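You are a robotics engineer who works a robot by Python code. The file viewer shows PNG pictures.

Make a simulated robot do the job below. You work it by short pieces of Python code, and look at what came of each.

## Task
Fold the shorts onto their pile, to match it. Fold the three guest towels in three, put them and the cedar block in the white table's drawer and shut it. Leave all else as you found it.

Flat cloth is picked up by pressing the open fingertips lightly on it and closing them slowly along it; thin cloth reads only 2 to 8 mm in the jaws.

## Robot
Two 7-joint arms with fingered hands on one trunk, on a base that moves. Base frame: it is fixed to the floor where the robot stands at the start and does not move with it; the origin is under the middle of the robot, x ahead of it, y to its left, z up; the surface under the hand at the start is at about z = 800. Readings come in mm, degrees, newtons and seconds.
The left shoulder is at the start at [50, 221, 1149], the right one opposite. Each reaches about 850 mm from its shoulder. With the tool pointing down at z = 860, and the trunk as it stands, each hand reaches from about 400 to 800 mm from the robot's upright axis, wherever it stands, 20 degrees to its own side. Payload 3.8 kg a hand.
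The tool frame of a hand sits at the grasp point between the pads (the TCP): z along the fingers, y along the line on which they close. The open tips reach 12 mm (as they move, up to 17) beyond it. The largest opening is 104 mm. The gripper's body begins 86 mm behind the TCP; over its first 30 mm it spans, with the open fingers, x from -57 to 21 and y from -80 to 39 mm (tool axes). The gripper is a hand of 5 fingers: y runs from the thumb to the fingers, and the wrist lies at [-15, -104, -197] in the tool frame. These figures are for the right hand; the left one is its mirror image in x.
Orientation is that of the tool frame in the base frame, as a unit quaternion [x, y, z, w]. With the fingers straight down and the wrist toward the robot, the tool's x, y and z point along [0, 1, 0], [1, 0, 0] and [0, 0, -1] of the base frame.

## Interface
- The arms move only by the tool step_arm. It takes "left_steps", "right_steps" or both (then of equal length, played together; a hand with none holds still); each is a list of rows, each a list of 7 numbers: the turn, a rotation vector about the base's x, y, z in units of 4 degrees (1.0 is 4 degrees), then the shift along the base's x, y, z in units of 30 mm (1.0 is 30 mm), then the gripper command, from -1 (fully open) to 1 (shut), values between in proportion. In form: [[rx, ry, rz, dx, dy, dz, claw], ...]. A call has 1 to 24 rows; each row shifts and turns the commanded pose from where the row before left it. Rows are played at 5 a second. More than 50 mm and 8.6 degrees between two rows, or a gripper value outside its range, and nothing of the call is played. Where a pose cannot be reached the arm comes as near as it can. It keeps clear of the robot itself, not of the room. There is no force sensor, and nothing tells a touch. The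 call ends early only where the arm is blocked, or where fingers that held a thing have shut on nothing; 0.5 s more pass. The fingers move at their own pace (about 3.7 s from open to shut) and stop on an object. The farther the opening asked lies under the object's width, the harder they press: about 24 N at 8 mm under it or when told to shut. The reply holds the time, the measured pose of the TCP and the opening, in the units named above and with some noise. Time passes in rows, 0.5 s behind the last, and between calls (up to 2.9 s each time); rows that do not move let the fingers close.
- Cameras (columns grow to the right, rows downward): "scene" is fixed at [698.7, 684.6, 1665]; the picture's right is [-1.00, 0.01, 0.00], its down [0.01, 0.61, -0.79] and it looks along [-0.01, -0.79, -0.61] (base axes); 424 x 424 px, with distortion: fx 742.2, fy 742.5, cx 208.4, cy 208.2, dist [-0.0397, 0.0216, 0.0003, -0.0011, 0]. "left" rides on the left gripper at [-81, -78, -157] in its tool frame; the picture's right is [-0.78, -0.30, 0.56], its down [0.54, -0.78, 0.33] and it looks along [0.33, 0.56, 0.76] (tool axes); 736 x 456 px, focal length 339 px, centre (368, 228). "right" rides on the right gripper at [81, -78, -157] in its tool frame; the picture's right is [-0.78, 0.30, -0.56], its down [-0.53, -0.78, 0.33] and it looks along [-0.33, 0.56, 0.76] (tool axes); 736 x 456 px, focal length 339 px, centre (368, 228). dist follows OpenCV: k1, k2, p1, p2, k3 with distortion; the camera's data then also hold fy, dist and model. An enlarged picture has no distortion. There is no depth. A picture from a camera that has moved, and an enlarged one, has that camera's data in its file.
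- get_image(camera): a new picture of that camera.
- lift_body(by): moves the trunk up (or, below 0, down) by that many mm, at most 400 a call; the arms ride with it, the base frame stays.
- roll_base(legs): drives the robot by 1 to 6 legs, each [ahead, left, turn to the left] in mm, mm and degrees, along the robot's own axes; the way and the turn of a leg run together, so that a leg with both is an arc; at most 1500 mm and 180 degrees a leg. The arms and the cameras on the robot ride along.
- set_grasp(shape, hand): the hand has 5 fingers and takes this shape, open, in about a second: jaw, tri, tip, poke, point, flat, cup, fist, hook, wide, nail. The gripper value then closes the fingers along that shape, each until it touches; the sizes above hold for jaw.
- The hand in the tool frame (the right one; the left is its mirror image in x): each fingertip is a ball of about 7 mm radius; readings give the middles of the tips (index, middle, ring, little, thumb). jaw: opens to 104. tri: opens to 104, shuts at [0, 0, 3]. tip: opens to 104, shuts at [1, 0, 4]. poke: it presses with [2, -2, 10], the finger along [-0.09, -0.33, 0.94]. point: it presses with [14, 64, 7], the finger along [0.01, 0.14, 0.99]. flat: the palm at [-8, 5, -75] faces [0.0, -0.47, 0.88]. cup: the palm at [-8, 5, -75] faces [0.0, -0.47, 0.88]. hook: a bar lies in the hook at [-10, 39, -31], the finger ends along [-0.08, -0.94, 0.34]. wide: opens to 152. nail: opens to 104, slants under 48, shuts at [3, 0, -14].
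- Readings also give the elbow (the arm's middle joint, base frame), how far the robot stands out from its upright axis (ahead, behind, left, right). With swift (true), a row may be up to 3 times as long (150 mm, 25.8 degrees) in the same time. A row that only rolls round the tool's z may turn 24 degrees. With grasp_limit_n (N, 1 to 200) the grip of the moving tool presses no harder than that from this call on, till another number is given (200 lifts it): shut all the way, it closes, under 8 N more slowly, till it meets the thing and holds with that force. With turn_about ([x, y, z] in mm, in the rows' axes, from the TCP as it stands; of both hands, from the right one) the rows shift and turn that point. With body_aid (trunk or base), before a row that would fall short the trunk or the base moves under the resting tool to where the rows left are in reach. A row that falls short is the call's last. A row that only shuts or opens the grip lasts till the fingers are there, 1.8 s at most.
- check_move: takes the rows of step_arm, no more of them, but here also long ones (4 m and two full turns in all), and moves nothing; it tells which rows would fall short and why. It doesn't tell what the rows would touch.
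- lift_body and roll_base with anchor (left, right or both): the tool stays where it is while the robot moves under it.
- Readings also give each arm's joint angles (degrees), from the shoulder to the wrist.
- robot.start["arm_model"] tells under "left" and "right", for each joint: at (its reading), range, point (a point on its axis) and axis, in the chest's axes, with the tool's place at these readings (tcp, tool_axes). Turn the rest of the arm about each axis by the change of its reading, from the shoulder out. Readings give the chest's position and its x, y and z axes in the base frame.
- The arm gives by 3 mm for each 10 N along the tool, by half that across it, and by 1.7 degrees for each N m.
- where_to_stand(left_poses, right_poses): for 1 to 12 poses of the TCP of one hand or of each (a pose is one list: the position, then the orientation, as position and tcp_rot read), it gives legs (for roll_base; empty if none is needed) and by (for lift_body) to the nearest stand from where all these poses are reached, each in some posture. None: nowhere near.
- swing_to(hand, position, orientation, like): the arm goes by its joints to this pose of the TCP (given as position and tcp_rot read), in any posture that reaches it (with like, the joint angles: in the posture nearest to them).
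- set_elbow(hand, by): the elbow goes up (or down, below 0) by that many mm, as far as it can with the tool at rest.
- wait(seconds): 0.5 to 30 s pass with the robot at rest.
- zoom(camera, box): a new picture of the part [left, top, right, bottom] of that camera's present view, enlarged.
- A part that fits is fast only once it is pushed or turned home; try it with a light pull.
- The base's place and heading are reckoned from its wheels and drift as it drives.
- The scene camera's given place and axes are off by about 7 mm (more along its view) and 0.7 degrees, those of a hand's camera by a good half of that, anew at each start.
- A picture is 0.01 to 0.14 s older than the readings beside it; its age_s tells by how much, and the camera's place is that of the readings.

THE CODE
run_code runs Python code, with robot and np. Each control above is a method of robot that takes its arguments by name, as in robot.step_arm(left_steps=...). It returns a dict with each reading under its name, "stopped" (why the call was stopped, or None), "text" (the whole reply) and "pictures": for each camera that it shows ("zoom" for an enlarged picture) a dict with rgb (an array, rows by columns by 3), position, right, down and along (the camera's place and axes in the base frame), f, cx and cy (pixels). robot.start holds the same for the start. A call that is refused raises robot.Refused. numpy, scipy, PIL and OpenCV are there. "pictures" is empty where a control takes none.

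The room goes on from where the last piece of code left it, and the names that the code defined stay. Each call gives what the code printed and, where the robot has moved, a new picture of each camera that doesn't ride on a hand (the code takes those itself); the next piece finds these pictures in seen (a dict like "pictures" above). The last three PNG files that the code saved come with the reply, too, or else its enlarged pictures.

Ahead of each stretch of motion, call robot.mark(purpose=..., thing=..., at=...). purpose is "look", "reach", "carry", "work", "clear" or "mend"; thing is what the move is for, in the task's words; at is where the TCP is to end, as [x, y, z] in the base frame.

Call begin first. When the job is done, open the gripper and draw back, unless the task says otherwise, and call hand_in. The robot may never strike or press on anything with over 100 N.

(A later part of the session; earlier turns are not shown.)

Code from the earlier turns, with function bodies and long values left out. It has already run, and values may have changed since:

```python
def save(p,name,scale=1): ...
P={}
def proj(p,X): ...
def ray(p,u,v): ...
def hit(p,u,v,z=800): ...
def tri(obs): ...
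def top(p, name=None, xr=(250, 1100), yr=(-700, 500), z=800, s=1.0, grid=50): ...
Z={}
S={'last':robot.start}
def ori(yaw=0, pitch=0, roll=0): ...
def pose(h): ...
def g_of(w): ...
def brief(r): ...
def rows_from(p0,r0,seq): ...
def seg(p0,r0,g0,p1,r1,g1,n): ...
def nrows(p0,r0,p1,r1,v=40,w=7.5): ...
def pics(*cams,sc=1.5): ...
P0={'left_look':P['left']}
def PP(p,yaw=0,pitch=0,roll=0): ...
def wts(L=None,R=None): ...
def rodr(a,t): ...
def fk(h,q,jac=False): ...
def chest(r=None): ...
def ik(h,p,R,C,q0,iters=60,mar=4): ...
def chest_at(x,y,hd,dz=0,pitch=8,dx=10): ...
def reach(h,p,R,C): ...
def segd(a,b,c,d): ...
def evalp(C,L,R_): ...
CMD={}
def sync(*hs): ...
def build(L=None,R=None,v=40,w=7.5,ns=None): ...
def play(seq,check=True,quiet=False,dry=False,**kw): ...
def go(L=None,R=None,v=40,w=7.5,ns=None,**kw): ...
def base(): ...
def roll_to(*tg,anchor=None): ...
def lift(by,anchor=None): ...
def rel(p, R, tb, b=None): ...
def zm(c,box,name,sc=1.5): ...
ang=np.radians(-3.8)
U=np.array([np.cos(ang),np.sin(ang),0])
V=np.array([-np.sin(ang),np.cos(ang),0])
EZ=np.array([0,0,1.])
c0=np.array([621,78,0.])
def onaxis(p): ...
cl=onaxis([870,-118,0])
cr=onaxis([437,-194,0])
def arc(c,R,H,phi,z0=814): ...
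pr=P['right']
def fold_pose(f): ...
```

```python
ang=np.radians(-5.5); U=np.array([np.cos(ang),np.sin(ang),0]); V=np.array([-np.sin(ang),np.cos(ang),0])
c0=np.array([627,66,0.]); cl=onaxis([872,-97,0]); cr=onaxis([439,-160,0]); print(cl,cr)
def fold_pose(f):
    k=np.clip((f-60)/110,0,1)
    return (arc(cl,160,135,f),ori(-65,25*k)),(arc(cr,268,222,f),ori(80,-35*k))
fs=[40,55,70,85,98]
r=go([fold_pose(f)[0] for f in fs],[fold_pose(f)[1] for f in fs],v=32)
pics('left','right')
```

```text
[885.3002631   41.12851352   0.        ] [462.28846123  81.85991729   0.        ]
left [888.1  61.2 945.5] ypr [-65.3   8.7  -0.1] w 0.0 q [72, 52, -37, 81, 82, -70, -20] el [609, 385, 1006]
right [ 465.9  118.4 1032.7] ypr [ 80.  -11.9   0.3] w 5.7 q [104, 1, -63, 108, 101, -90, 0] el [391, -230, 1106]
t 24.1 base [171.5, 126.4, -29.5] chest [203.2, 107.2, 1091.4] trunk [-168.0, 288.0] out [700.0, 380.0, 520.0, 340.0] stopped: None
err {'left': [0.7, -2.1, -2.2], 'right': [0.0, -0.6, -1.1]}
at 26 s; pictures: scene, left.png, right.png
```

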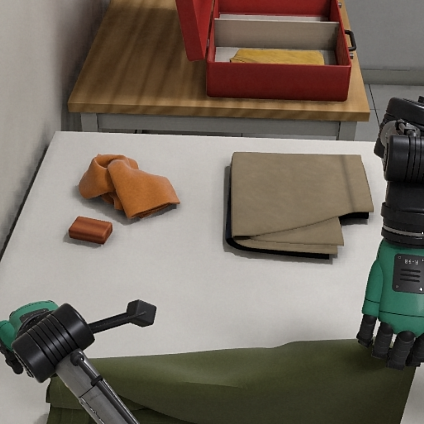

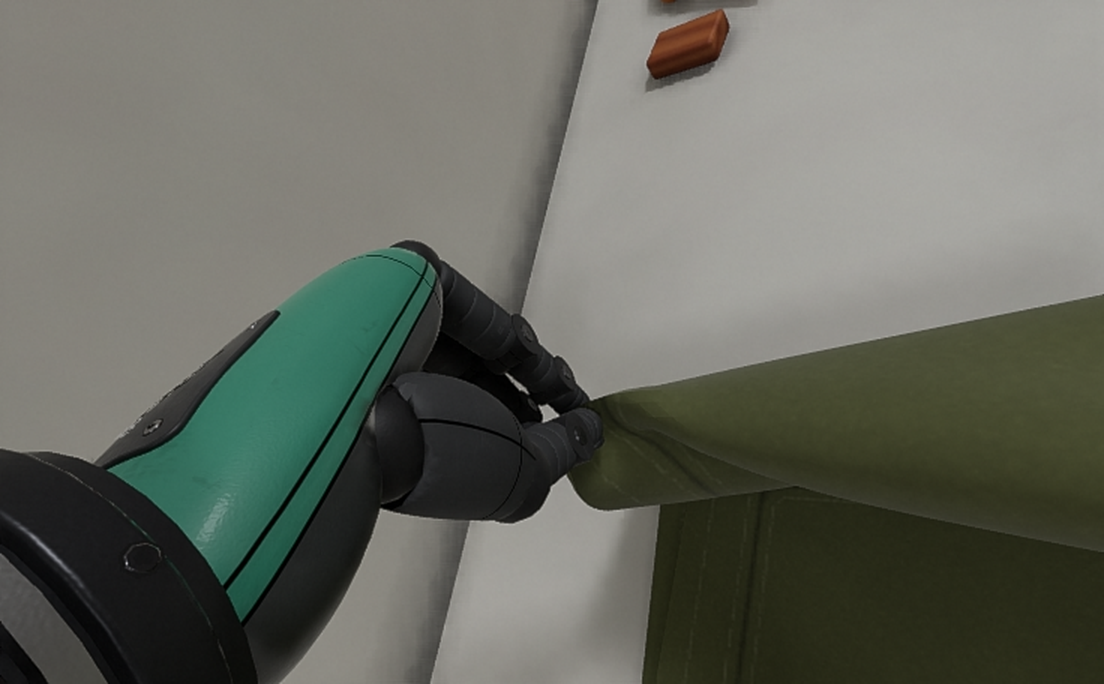

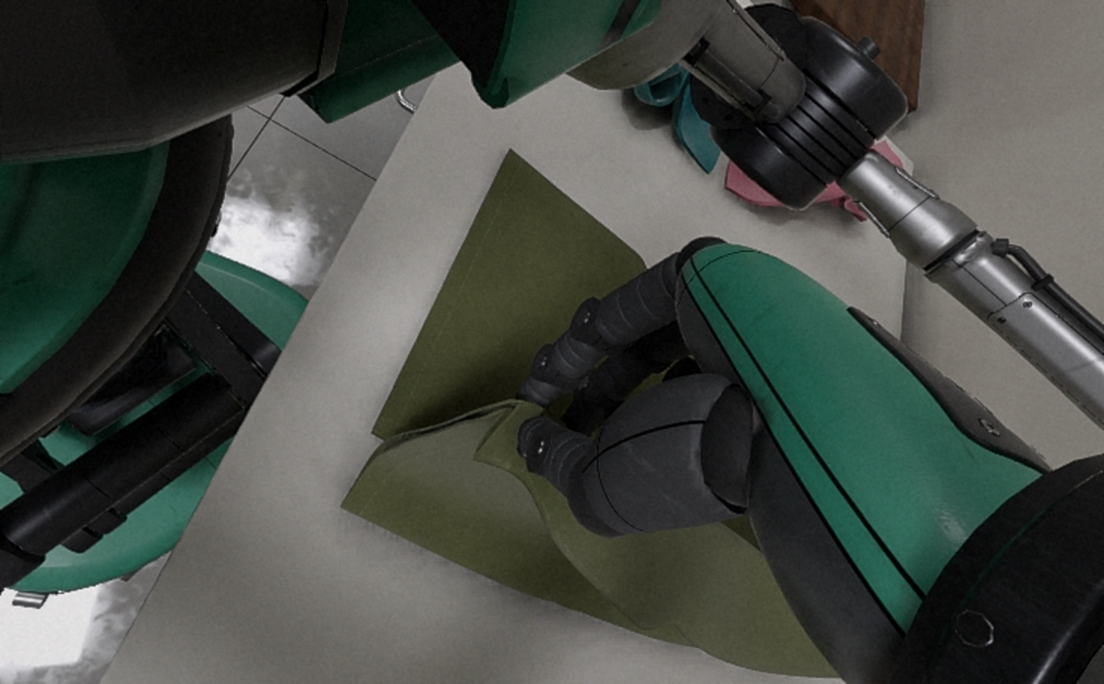

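```python
pr=P['right']; print(pr['position'])
for z in [700,730,760]: print(z,hit(pr,400/1.5,98/1.5,z).round(0),hit(pr,414/1.5,110/1.5,z).round(0))
for n,a in [('hem R in',(342,506)),('hem L in',(372,432)),('hem L out',(510,149)),('edge',(414,112)),('edge',(105,680))]: print(n,hit(pr,a[0]/1.5,a[1]/1.5,804).round(0))
zm('left',[340,220,480,350],'zl'); zm('right',[230,30,330,110],'zr'); print(S['last']['left_fingertips'])
```

```text
[ 378.5   90.3 1202.6]
700 [356. 461. 700.] [374. 457. 700.]
730 [358. 439. 730.] [374. 435. 730.]
760 [359. 417. 760.] [374. 413. 760.]
hem R in [439.  62. 804.]
hem L in [440. 116. 804.]
hem L out [464. 398. 804.]
edge [375. 379. 804.]
edge [352. -56. 804.]
[[-6.4, 11.2, 6.0], [11.2, -2.8, -0.4], [27.9, -0.7, -0.4], [42.8, 1.2, -12.0], [-7.3, -1.2, 1.9]]
at 26 s; pictures: zl.png, zr.png
```

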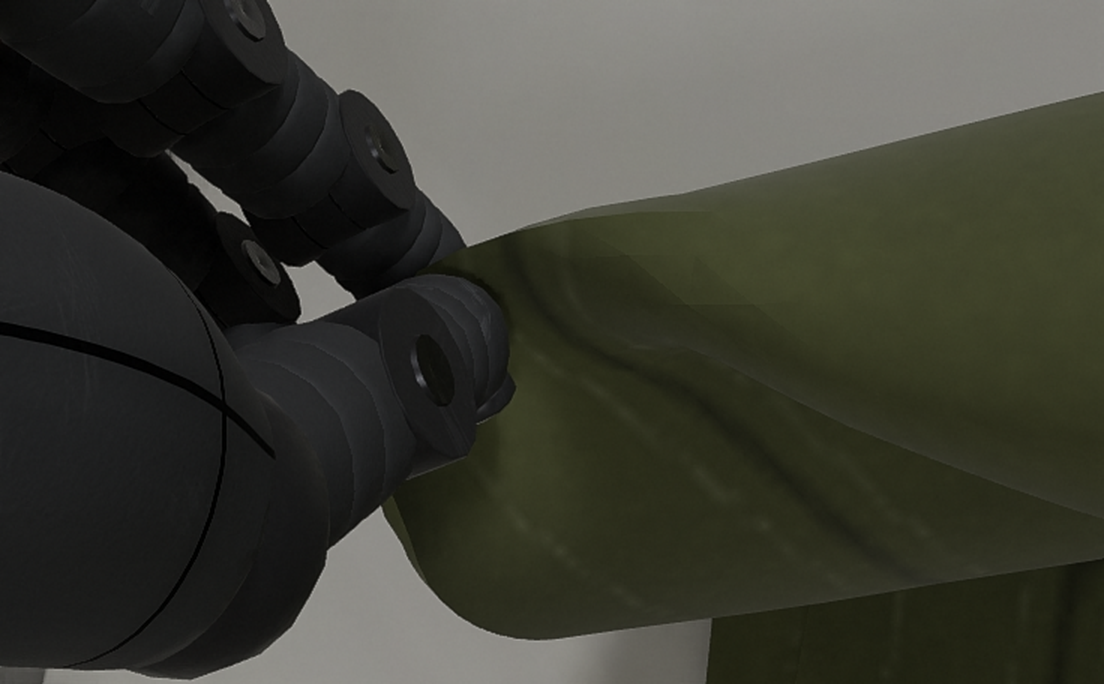

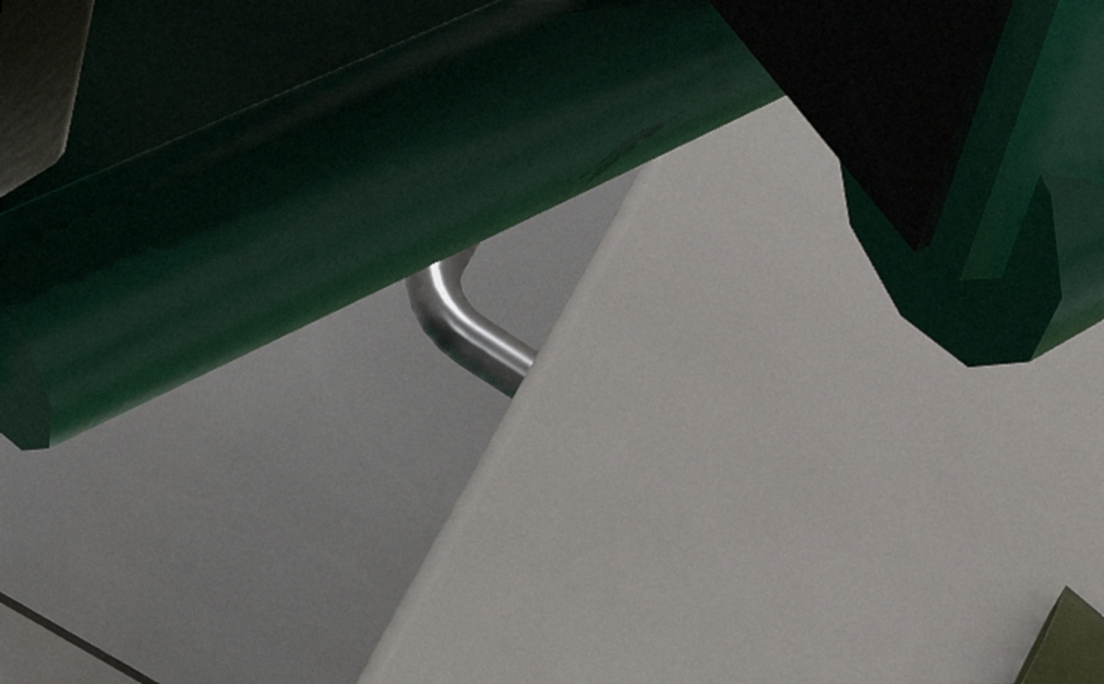

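```python
def fold_pose2(f):
    k=np.clip((f-60)/110,0,1)
    return (arc(cl,168,135,f),(-65,25*k)),(arc(cr,272,222,f),(80,-35*k))
for b in [(150,300,-29.5),(150,350,-29.5),(155,330,-20),(160,330,-10),(125,400,-29.5)]:
    C=chest_at(*b,-64,12.5,36); out=[]
    for f in [98,120,150,175]:
        e=evalp(C,*fold_pose2(f)); out.append('%3d:%3d/%3d/%3d'%(f,e[0],e[1],e[2]))
    print(b,' '.join(out))
    Ls=[rel(fold_pose2(f)[0][0],ori(*fold_pose2(f)[0][1]),b) for f in [98,120,150,175]]
    Rs=[rel(fold_pose2(f)[1][0],ori(*fold_pose2(f)[1][1]),b) for f in [98,120,150,175]]
    t=robot.check_move(left_steps=rows_from(*CMD['left'],[x+(1,) for x in Ls]),right_steps=rows_from(*CMD['right'],[x+(1,) for x in Rs]))['text']
    print([l for l in t.split('\n') if 'fingertips' not in l])
```

```text
(150, 300, -29.5)  98:  0/247/327 120:  0/201/293 150:  0/159/278 175: 19/152/287
['every row is in reach']
(150, 350, -29.5)  98:  0/260/357 120:  0/218/311 150:  0/179/289 175:  0/159/288
['every row is in reach']
(155, 330, -20)  98:  9/265/343 120:  0/202/298 150:  0/160/288 175:  0/140/297
['left hand would fall short: row 1 (row 1: the arm is stretched; short by 16.0 mm and 0.0 degrees; another posture of the arm reaches the last pose; with body_aid the robot looks for a place from which the rows are in reach)']
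(160, 330, -10)  98: 46/266/321 120:  9/209/295 150:  0/145/286 175:  0/119/307
['left hand would fall short: row 1, 2 (row 1: the arm is stretched; short by 75.0 mm and 3.0 degrees; another posture of the arm reaches the last pose; with body_aid the robot looks for a place from which the rows are in reach)']
(125, 400, -29.5)  98: 30/276/372 120:  0/223/355 150:  0/182/318 175:  0/162/312
['left hand would fall short: row 1, 2 (row 1: the arm is stretched; short by 52.0 mm and 0.0 degrees; another posture of the arm reaches the last pose; with body_aid the robot looks for a place from which the rows are in reach)']
at 26 s; pictures: scene
```

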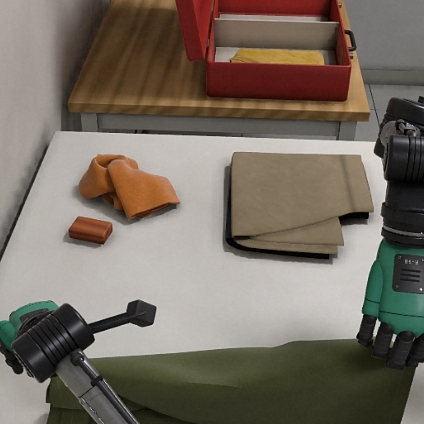

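```python
roll_to((150,310,-29.5),anchor='both')
def fp(f):
    a,b=fold_pose2(f); return (a[0],ori(*a[1])),(b[0],ori(*b[1]))
fs=[112,126,140,154,166]
r=go([fp(f)[0] for f in fs],[fp(f)[1] for f in fs],v=28)
pics('left','right')
```

```text
left [889.9  64.4 945.4] ypr [-65.2   8.7  -0.1] w 0.0 q [78, 42, -41, 74, 75, -70, -18] el [619, 400, 1007]
right [ 467.3  121.7 1033.2] ypr [ 80.2 -12.1   0.3] w 3.5 q [101, 11, -60, 112, 103, -93, -6] el [360, -206, 1090]
t 30.3 base [167.3, 193.5, -29.9] chest [197.7, 174.8, 1091.3] trunk [-168.0, 289.0] out [740.0, 370.0, 480.0, 320.0] stopped: stopped in leg 1: the robot was blocked; the commanded pose is now the measured one
CHECK 0 ['right hand would fall short: row 10, 11, 12, 13, 14 (row 10: joint 2 at its end (1 is at the shoulder); short by 9.0 mm and 1.0 degrees; no clear posture reaches the last pose from here; it does with the base 0.0 mm ahead and 100.0 to the left; it does with the tool turned by [30.0, -5.0, 0.0] degrees about the base axes; with body_aid the robot looks for a place from which the rows are in reach)']
at 32 s; pictures: scene, left.png, right.png
```

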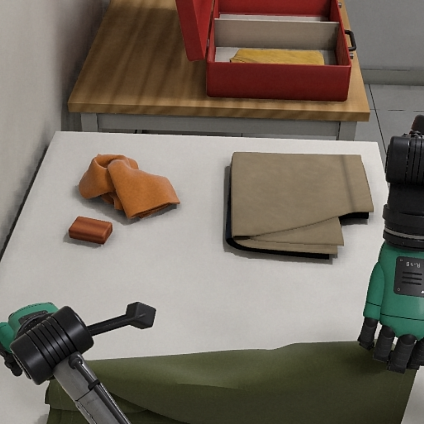

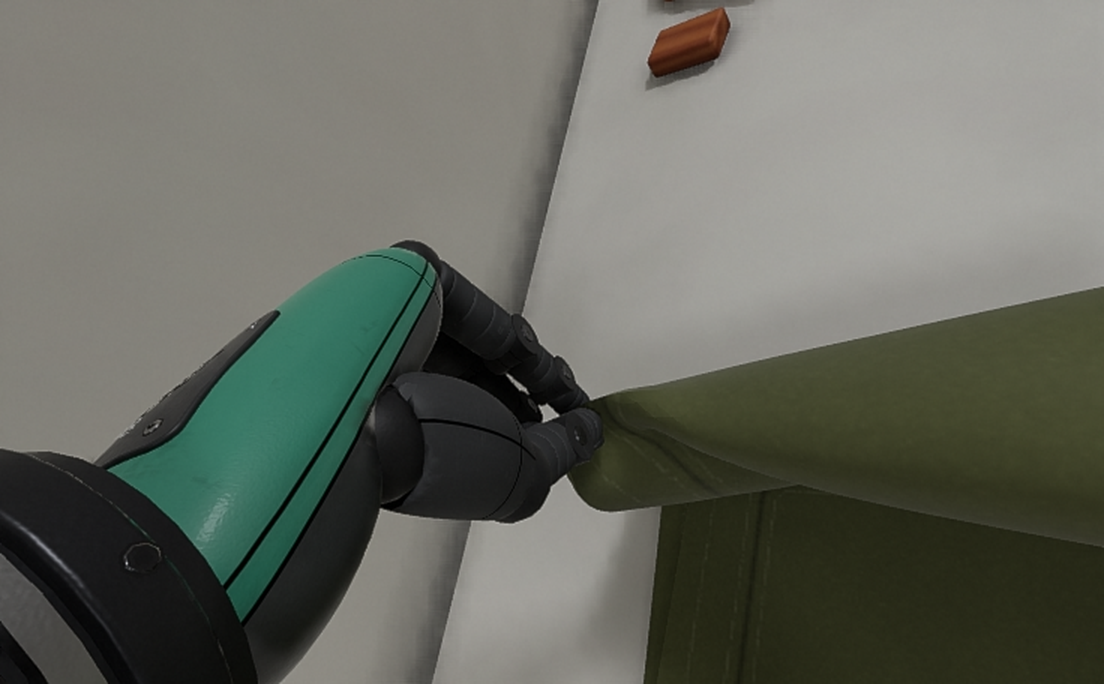

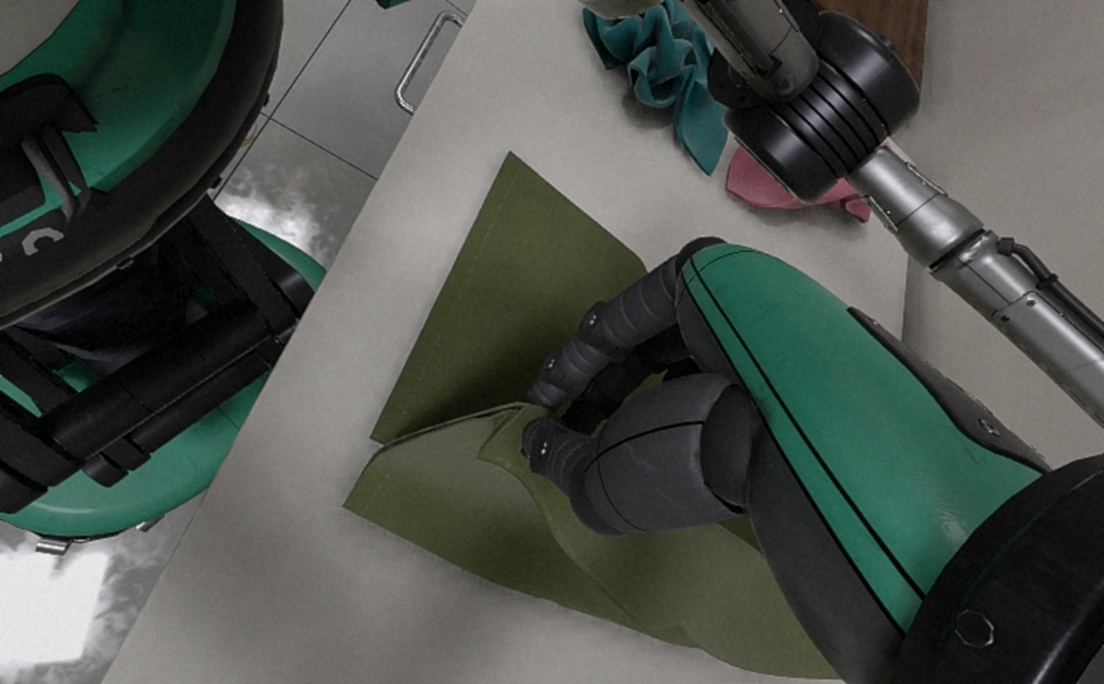

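```python
fs=[112,126]
r=go([fp(f)[0] for f in fs],[fp(f)[1] for f in fs],v=28)
for b in [(126,290,-29.5),(126,320,-29.5)]:
    Ls=[rel(*fp(f)[0],b) for f in [126,140,154,166,177]]
    Rs=[rel(*fp(f)[1],b) for f in [126,140,154,166,177]]
    t=robot.check_move(left_steps=rows_from(*CMD['left'],[x+(1,) for x in Ls]),right_steps=rows_from(*CMD['right'],[x+(1,) for x in Rs]))['text']
    print(b,[l for l in t.split('\n') if 'fingertips' not in l])
pics('left','right')
```

```text
left [892.5 141.5 923. ] ypr [-65.2  14.8   0. ] w 0.0 q [64, 55, -32, 82, 85, -62, -26] el [589, 472, 988]
right [475.9 243.4 993.3] ypr [ 79.8 -21.2  -0.2] w 3.5 q [118, -10, -78, 96, 106, -82, -1] el [396, -98, 1162]
t 33.3 base [167.2, 192.5, -29.6] chest [196.0, 177.5, 1090.5] trunk [-168.0, 289.0] out [700.0, 370.0, 520.0, 300.0] stopped: None
err {'left': [-2.3, 2.1, -0.2], 'right': [-1.7, 2.4, -0.3]}
(126, 290, -29.5) ['right hand would fall short: row 5 (row 5: joint 2 at its end (1 is at the shoulder); short by 34.0 mm and 1.0 degrees; no clear posture reaches the last pose from here; it does with the base 71.0 mm ahead and 71.0 to the left; it does with the tool turned by [12.0, 7.0, -6.0] degrees about the base axes; with body_aid the robot looks for a place from which the rows are in reach)']
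(126, 320, -29.5) ['every row is in reach']
at 34 s; pictures: scene, left.png, right.png
```

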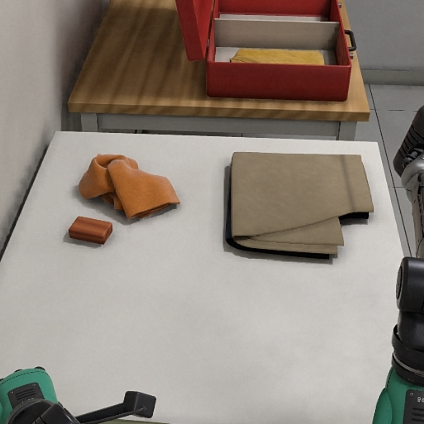

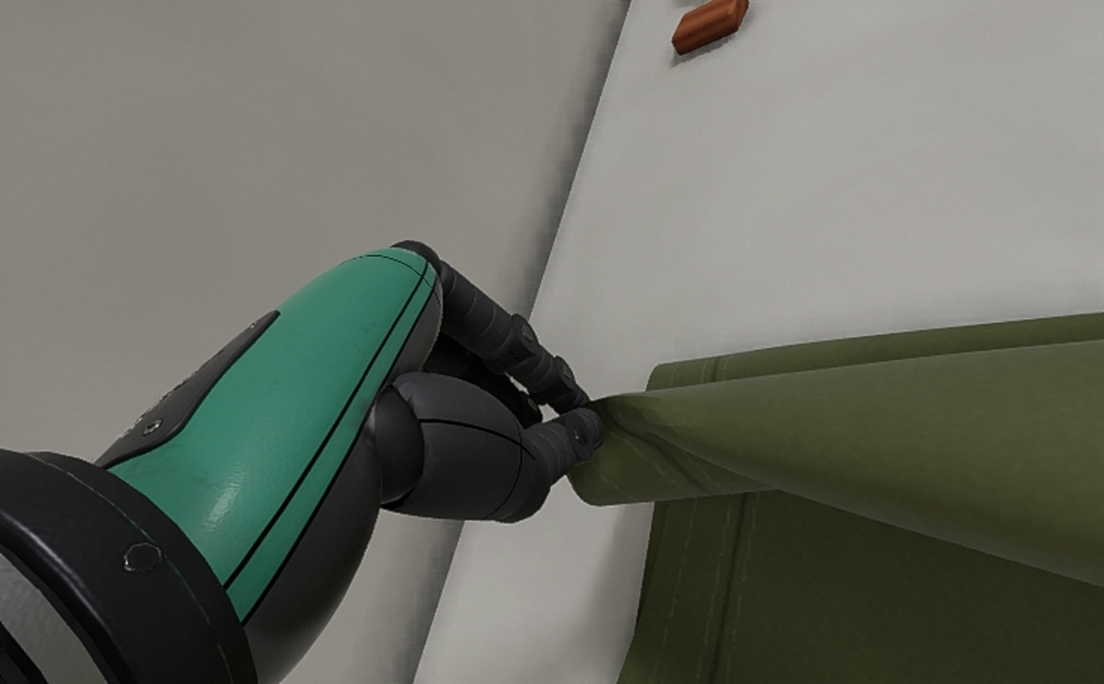

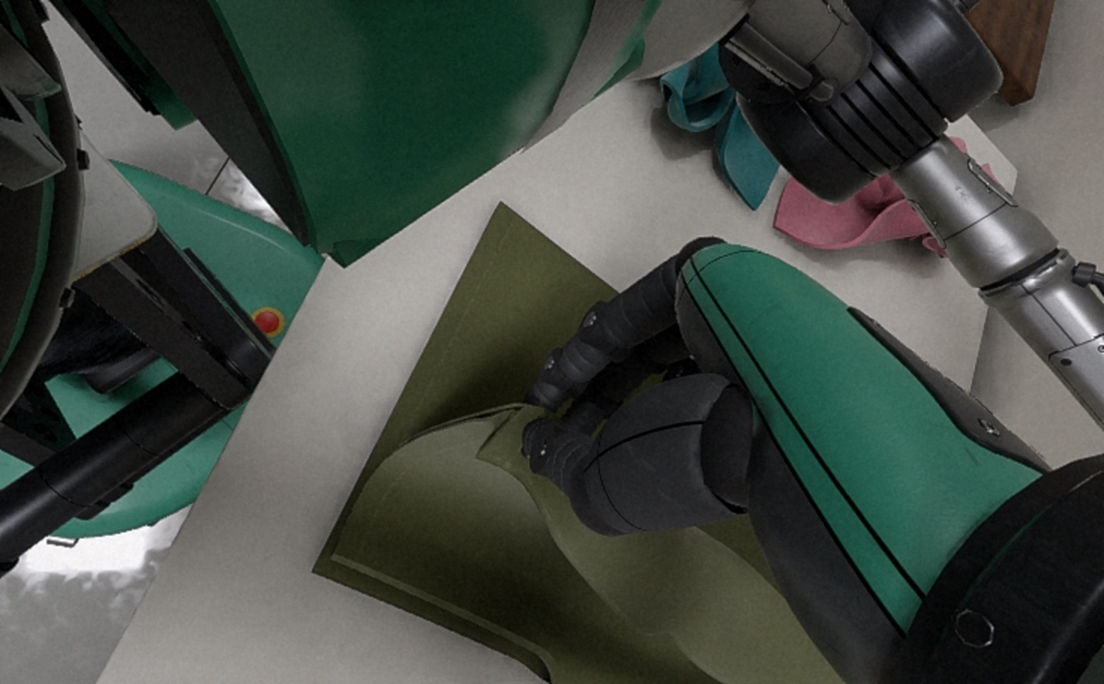

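```python
r=roll_to((126,198,-29.5),(126,325,-29.5),anchor='both')
if not r['stopped']:
    fs=[140,154,166]
    r=go([fp(f)[0] for f in fs],[fp(f)[1] for f in fs],v=25)
pics('left','right')
```

```text
left [890.2 141.3 923. ] ypr [-65.1  14.9   0.1] w 0.0 q [81, 30, -40, 54, 74, -60, -28] el [579, 469, 1008]
right [474.1 242.5 993. ] ypr [ 80.  -20.8  -0.1] w 3.5 q [112, 10, -77, 101, 106, -87, -16] el [318, -61, 1137]
t 38.5 base [124.5, 326.2, -29.6] chest [152.8, 309.3, 1091.7] trunk [-168.0, 288.0] out [800.0, 360.0, 420.0, 360.0] stopped: None
left [900.3 203.9 846.3] ypr [-65.2  23.7   0.1] w 0.0 q [63, 37, -30, 60, 85, -50, -44] el [553, 526, 951]
right [487.4 344.6 868. ] ypr [ 79.8 -33.6  -0.1] w 3.4 q [108, -17, -93, 83, 97, -83, -10] el [368, 66, 1110]
t 40.6 base [124.4, 326.2, -29.6] chest [152.3, 308.9, 1092.5] trunk [-168.0, 288.0] out [780.0, 360.0, 450.0, 360.0] stopped: None
err {'left': [-0.6, 0.5, -0.4], 'right': [-0.2, 0.0, 0.3]}
at 41 s; pictures: scene, left.png, right.png
```

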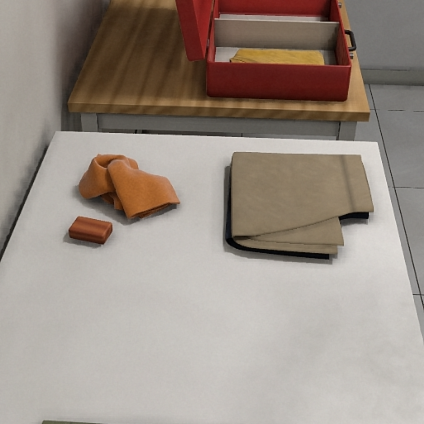

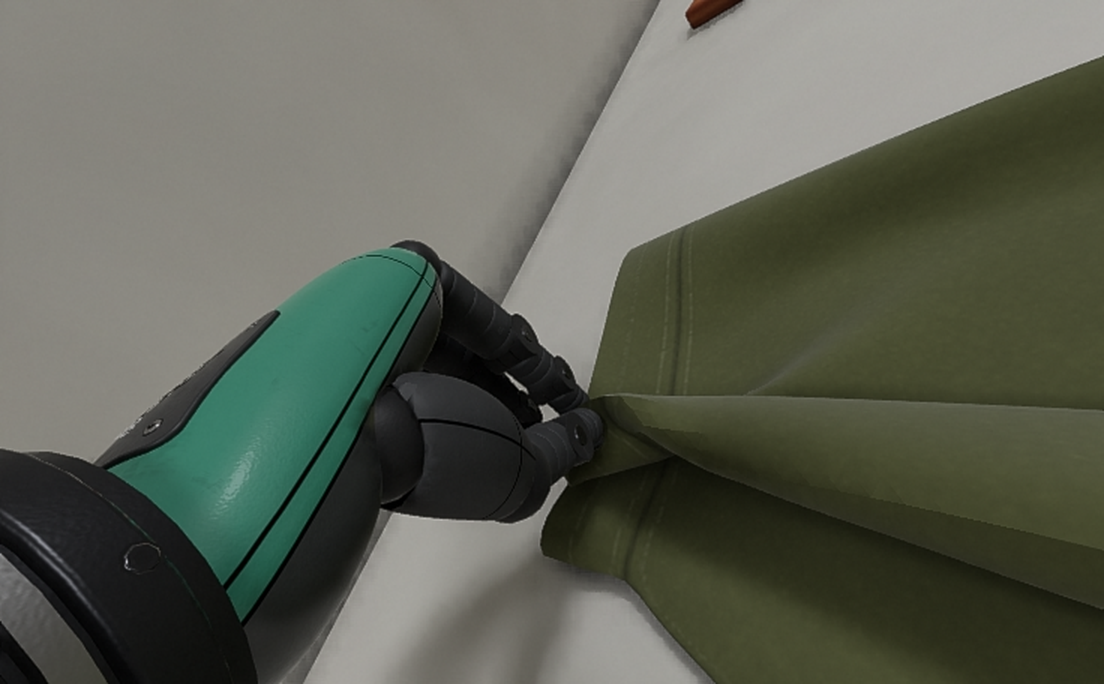

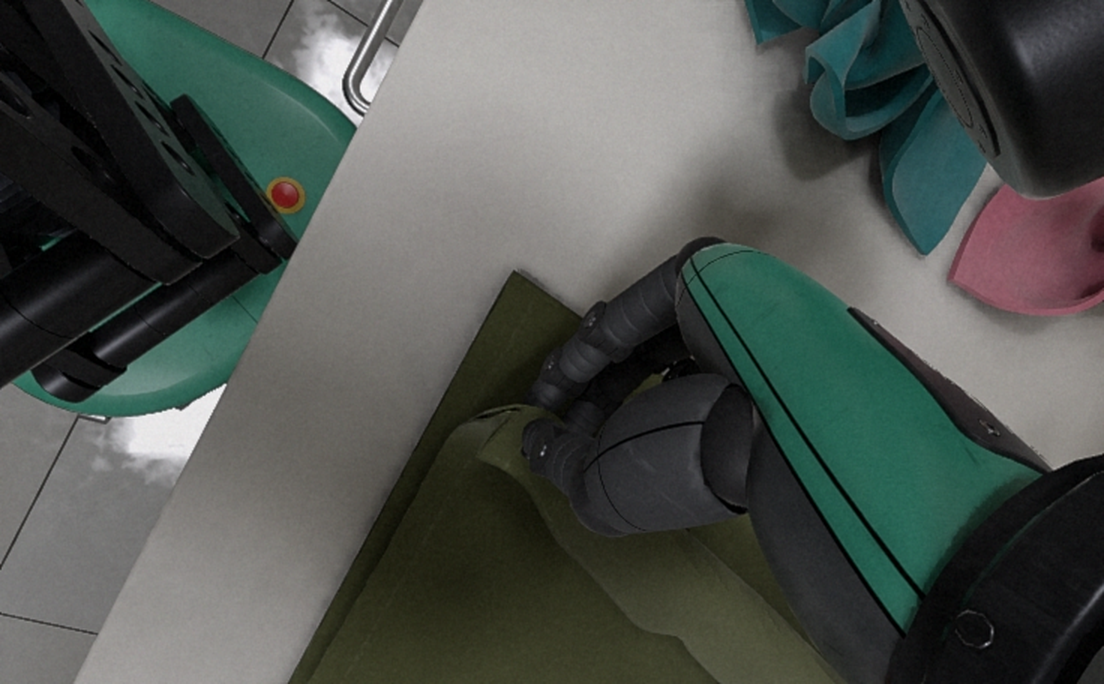

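```python
pr=P['right']; pl=P['left']
print('hem L',hit(pr,513/1.5,270/1.5,805).round(0),'waist L',hit(pl,542/1.5,553/1.5,812).round(0),hit(pl,627/1.5,581/1.5,808).round(0),'fold',hit(pl,631/1.5,250/1.5,812).round(0),hit(pl,1100/1.5,57/1.5,812).round(0))
print('handle',tri([(pr,350/1.5,100/1.5),(Z['zr'],425/1.5,318/1.5)]))
top(pr,'t1.png',xr=(330,750),yr=(100,520),s=2,z=805)
top(pl,'t2.png',xr=(600,1000),yr=(0,400),s=2,z=808)
```

```text
hem L [464. 400. 805.] waist L [925. 234. 812.] [885. 241. 808.] fold [925.  45. 812.] [721.  53. 812.]
handle (array([354.95252646, 458.18466256, 697.39843677]), [np.float64(0.12672452518353053), np.float64(0.1267245251834024)])
at 41 s; pictures: t1.png, t2.png
```

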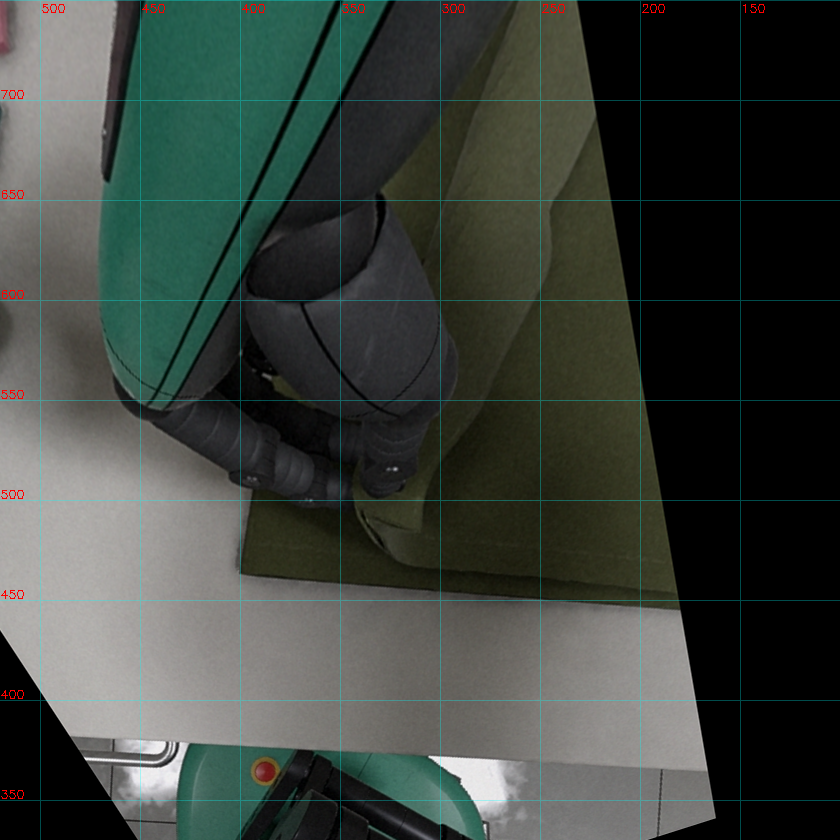

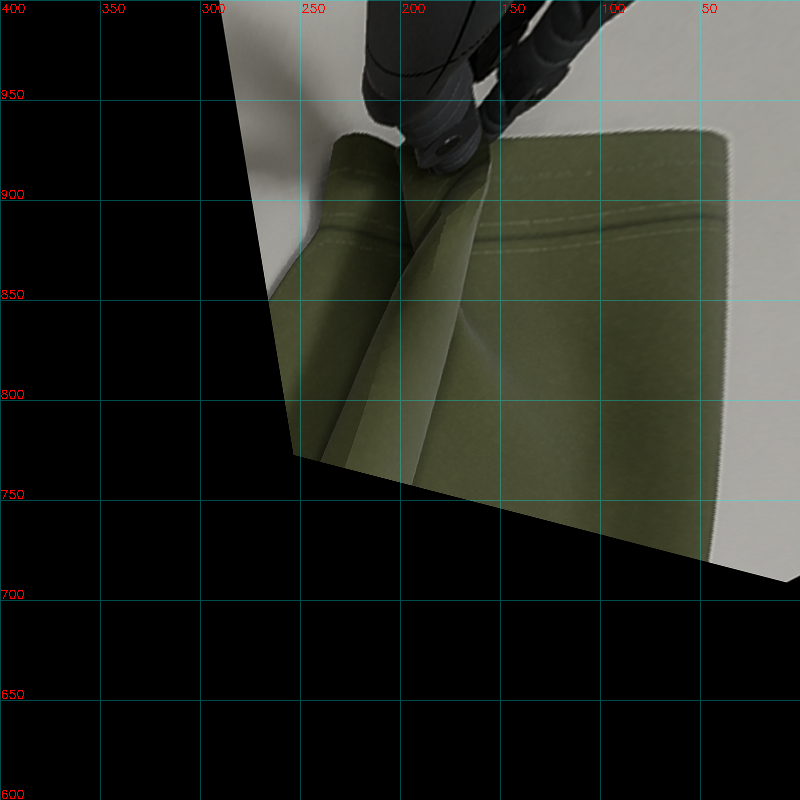

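```python
go([([902,226,828],ori(-65,35))],[([482,368,830],ori(80,-35))],v=15)
robot.mark(purpose='clear',thing='shorts',at=[482,380,835])
go(R=[([482,374,832],None,g_of(50))],ns=[4])
pics('left','right')
```

```text
left [902.  226.4 828.2] ypr [-65.4  34.9   0.2] w 0.0 q [52, 37, -20, 62, 98, -45, -61] el [530, 544, 918]
right [482.  368.1 830. ] ypr [ 80.2 -34.9  -0.2] w 3.4 q [99, -22, -93, 79, 88, -86, -8] el [371, 90, 1067]
t 41.9 base [124.5, 326.2, -29.6] chest [153.1, 309.6, 1091.3] trunk [-168.0, 288.0] out [760.0, 360.0, 490.0, 360.0] stopped: None
err {'left': [0.0, 0.4, 0.2], 'right': [0.0, 0.1, 0.0]}
left [901.8 226.  828.1] ypr [-65.4  34.7   0.3] w 0.0 q [52, 37, -20, 62, 98, -45, -61] el [530, 544, 918]
right [481.9 373.7 832.8] ypr [ 80.2 -34.8  -0.3] w 42.7 q [99, -23, -93, 78, 88, -86, -8] el [371, 95, 1068]
t 43.5 base [124.4, 326.2, -29.6] chest [152.8, 309.3, 1091.3] trunk [-168.0, 288.0] out [760.0, 360.0, 490.0, 360.0] stopped: None
err {'right': [-0.1, -0.3, 0.8]}
at 44 s; pictures: scene, left.png, right.png
```

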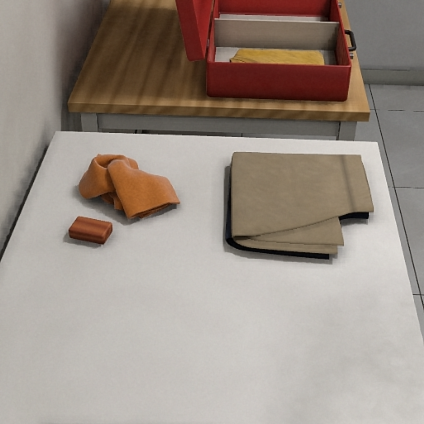

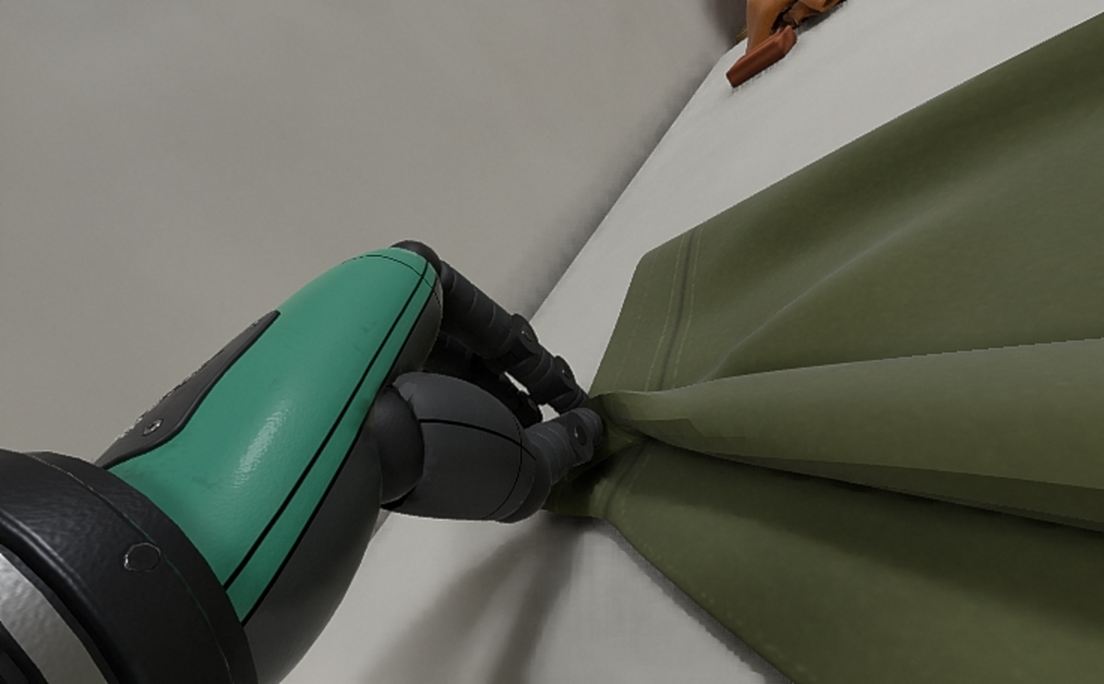

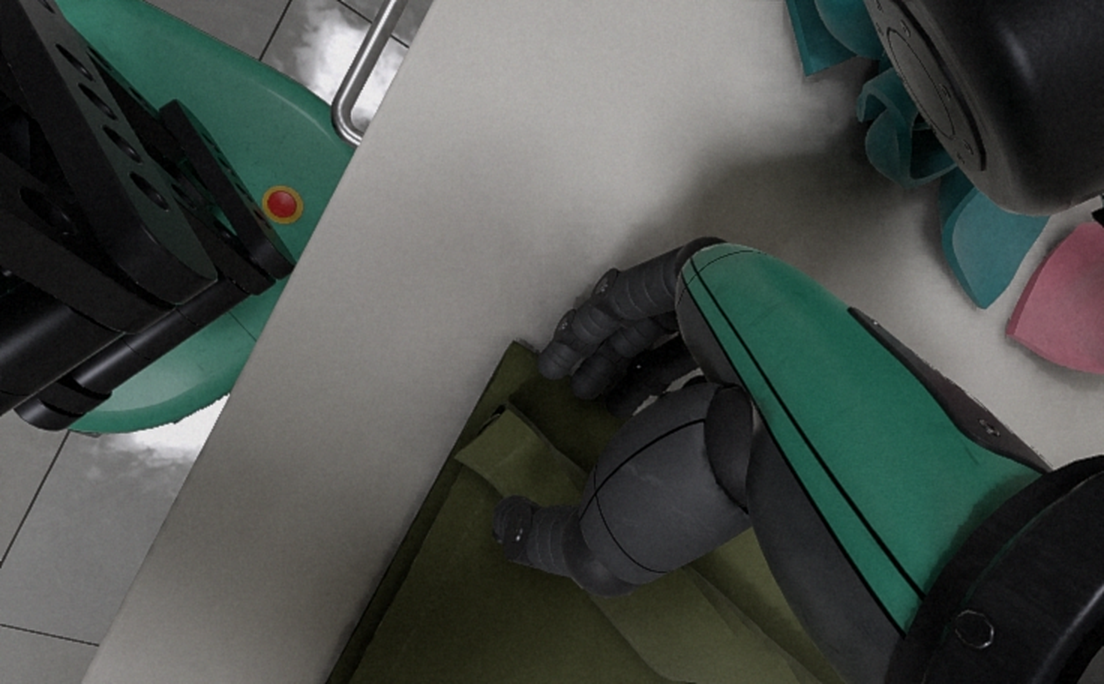

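```python
pr=P['right']; pl=P['left']
print(pr['position'],pl['position'])
for z in [812,820,830]:
    print(z,[hit(pr,a[0]/1.5,a[1]/1.5,z).round(0)[:2].tolist() for a in [(455,456),(500,492),(600,600),(660,672),(505,405),(690,568),(820,680)]])
    print('   L',[hit(pl,a[0]/1.5,a[1]/1.5,z).round(0)[:2].tolist() for a in [(700,382),(900,358),(1100,338),(1100,528),(800,478)]])
zm('right',[270,220,430,360],'zr')
top(pr,'t1.png',xr=(400,800),yr=(150,450),s=2,z=815)
top(pl,'t2.png',xr=(600,1000),yr=(0,400),s=2,z=815)
```

```text
[ 405.2  413.  1006. ] [763.6 331.3 911.7]
812 [[458.0, 348.0], [482.0, 340.0], [549.0, 306.0], [600.0, 278.0], [468.0, 375.0], [588.0, 333.0], [706.0, 293.0]]
   L [[856.0, 198.0], [793.0, 211.0], [759.0, 220.0], [769.0, 263.0], [817.0, 246.0]]
820 [[456.0, 351.0], [478.0, 343.0], [543.0, 310.0], [592.0, 283.0], [465.0, 376.0], [581.0, 336.0], [694.0, 298.0]]
   L [[848.0, 208.0], [791.0, 221.0], [759.0, 229.0], [768.0, 268.0], [813.0, 253.0]]
830 [[453.0, 354.0], [475.0, 347.0], [536.0, 316.0], [582.0, 290.0], [462.0, 378.0], [571.0, 340.0], [679.0, 304.0]]
   L [[839.0, 222.0], [788.0, 233.0], [759.0, 240.0], [768.0, 275.0], [807.0, 261.0]]
at 44 s; pictures: zr.png, t1.png, t2.png
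```

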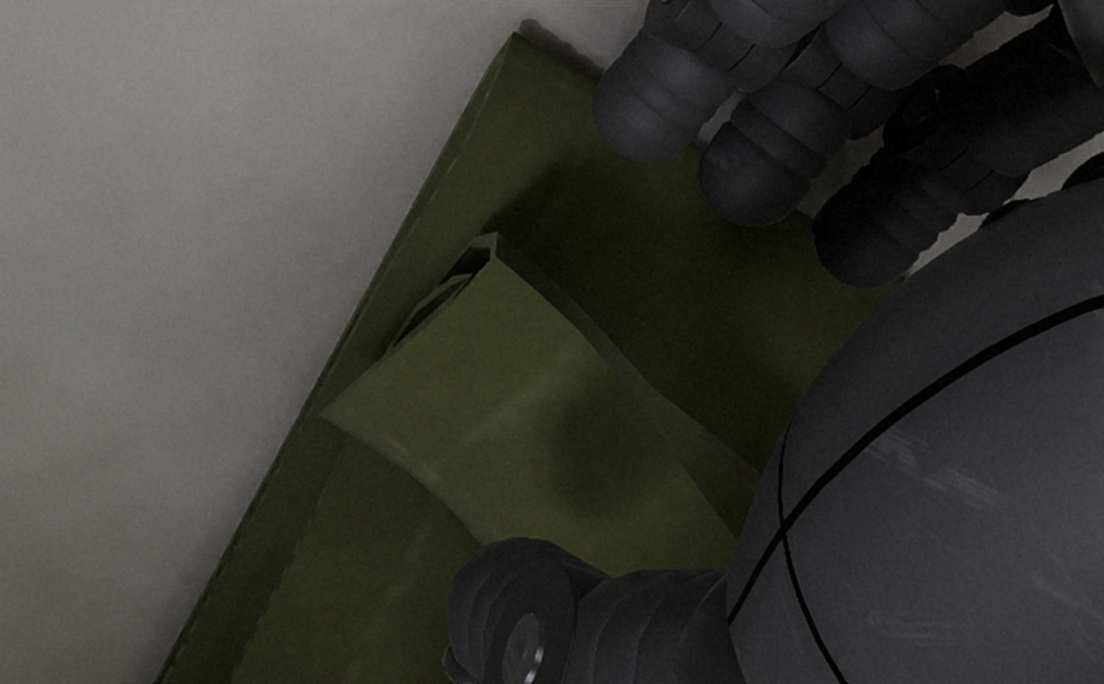

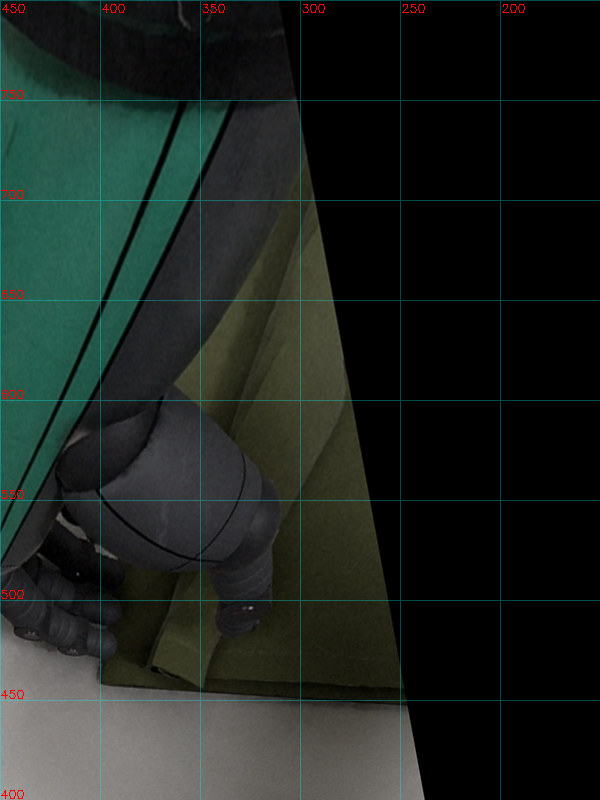

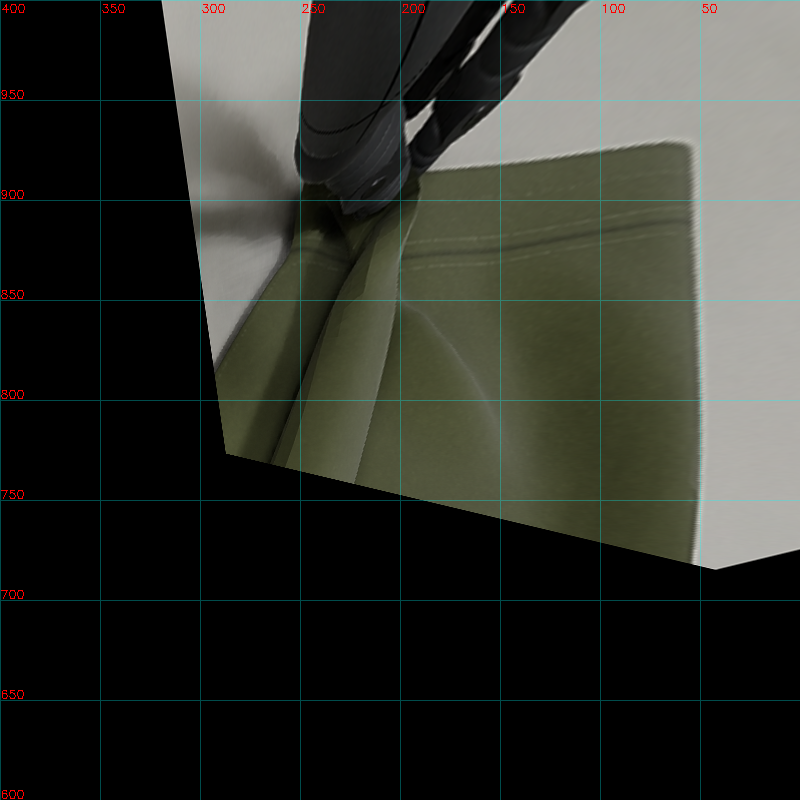

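```python
robot.mark(purpose='work',thing='shorts',at=[570,380,835])
Rw=[([495,350,868],ori(78,-28)),([545,262,858],ori(75,-20)),([548,258,832],),([560,320,832],),([572,378,835],)]
r=go(R=Rw,v=[35,40,20,18,18])
pics('left','right')
```

```text
left [901.8 226.3 828.1] ypr [-65.4  34.7   0.2] w 0.0 q [52, 37, -20, 62, 97, -45, -61] el [530, 544, 917]
right [571.9 379.2 835.4] ypr [ 74.9 -20.1   0. ] w 49.4 q [95, -22, -87, 63, 87, -76, -20] el [369, 91, 1050]
t 47.0 base [124.5, 326.3, -29.6] chest [153.0, 309.6, 1090.8] trunk [-168.0, 288.0] out [760.0, 360.0, 490.0, 360.0] stopped: None
err {'right': [-0.1, 1.2, 0.4]}
at 48 s; pictures: scene, left.png, right.png
```

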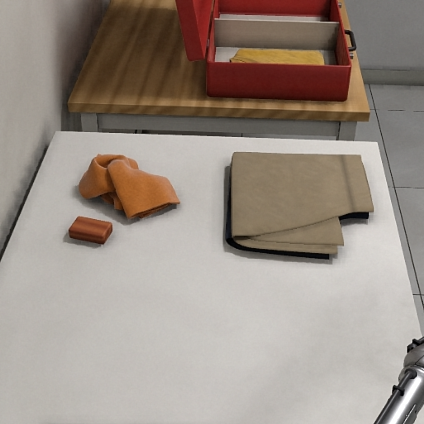

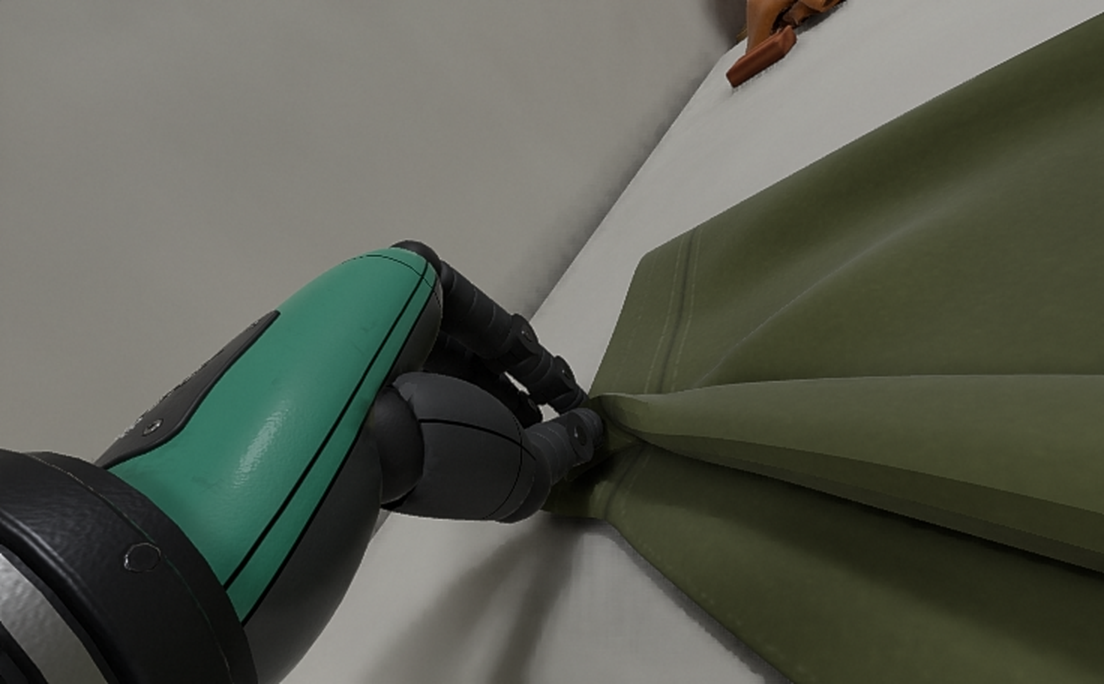

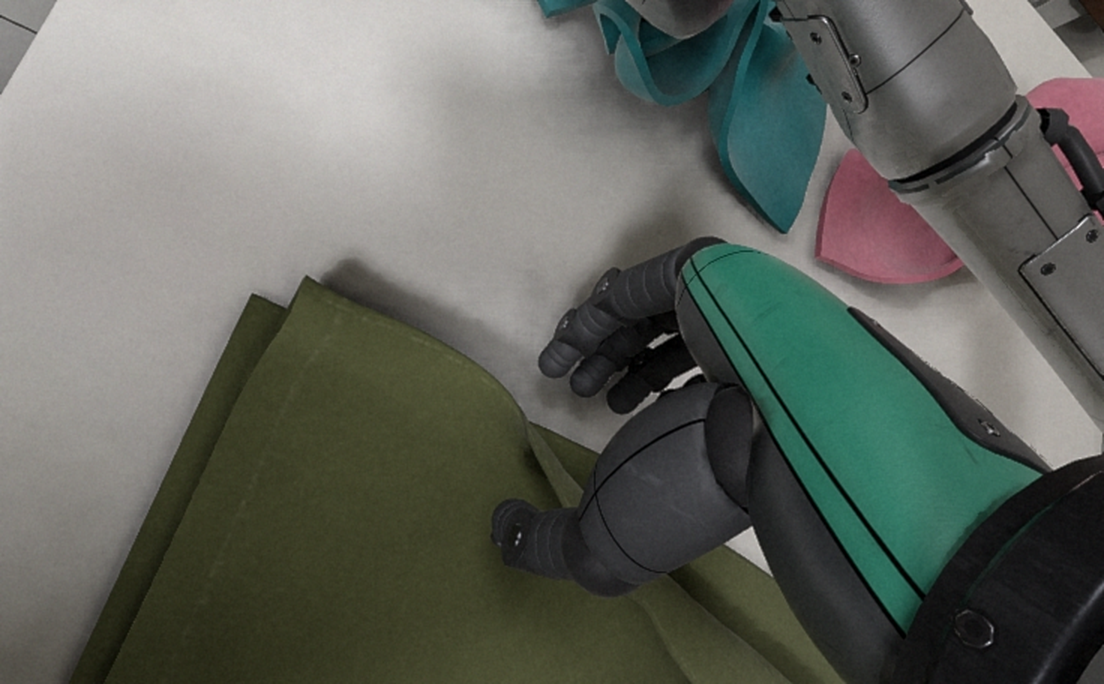

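```python
Rw=[([570,375,900],),([560,200,960],ori(60,0)),([560,110,960],ori(45,0))]
Lw=[(None,None,g_of(20)),([895,245,832],ori(-65,5),g_of(45)),([879,256,828],ori(-65,-10))]+[([x,y,828],) for x,y in [(814,290),(754,316),(694,340),(634,363)]]+[([625,385,850],)]
robot.mark(purpose='work',thing='shorts',at=[625,385,850])
r=go(L=Lw,R=Rw,v=[35,38,35,22,22,22,22,22])
pics('left','right')
```

```text
left [624.6 384.9 850.2] ypr [-65.1 -10.   -0. ] w 44.8 q [43, 99, -38, 130, 92, -53, -1] el [444, 733, 1118]
right [560.  110.6 960.5] ypr [45.   0.3 -0. ] w 49.4 q [103, 35, -78, 104, 97, -65, -6] el [228, -154, 1090]
t 53.6 base [124.4, 326.3, -29.6] chest [152.6, 309.3, 1091.4] trunk [-168.0, 288.0] out [560.0, 360.0, 580.0, 440.0] stopped: None
err {'left': [-0.4, -0.1, 0.2], 'right': [0.0, 0.6, 0.5]}
at 54 s; pictures: scene, left.png, right.png
```

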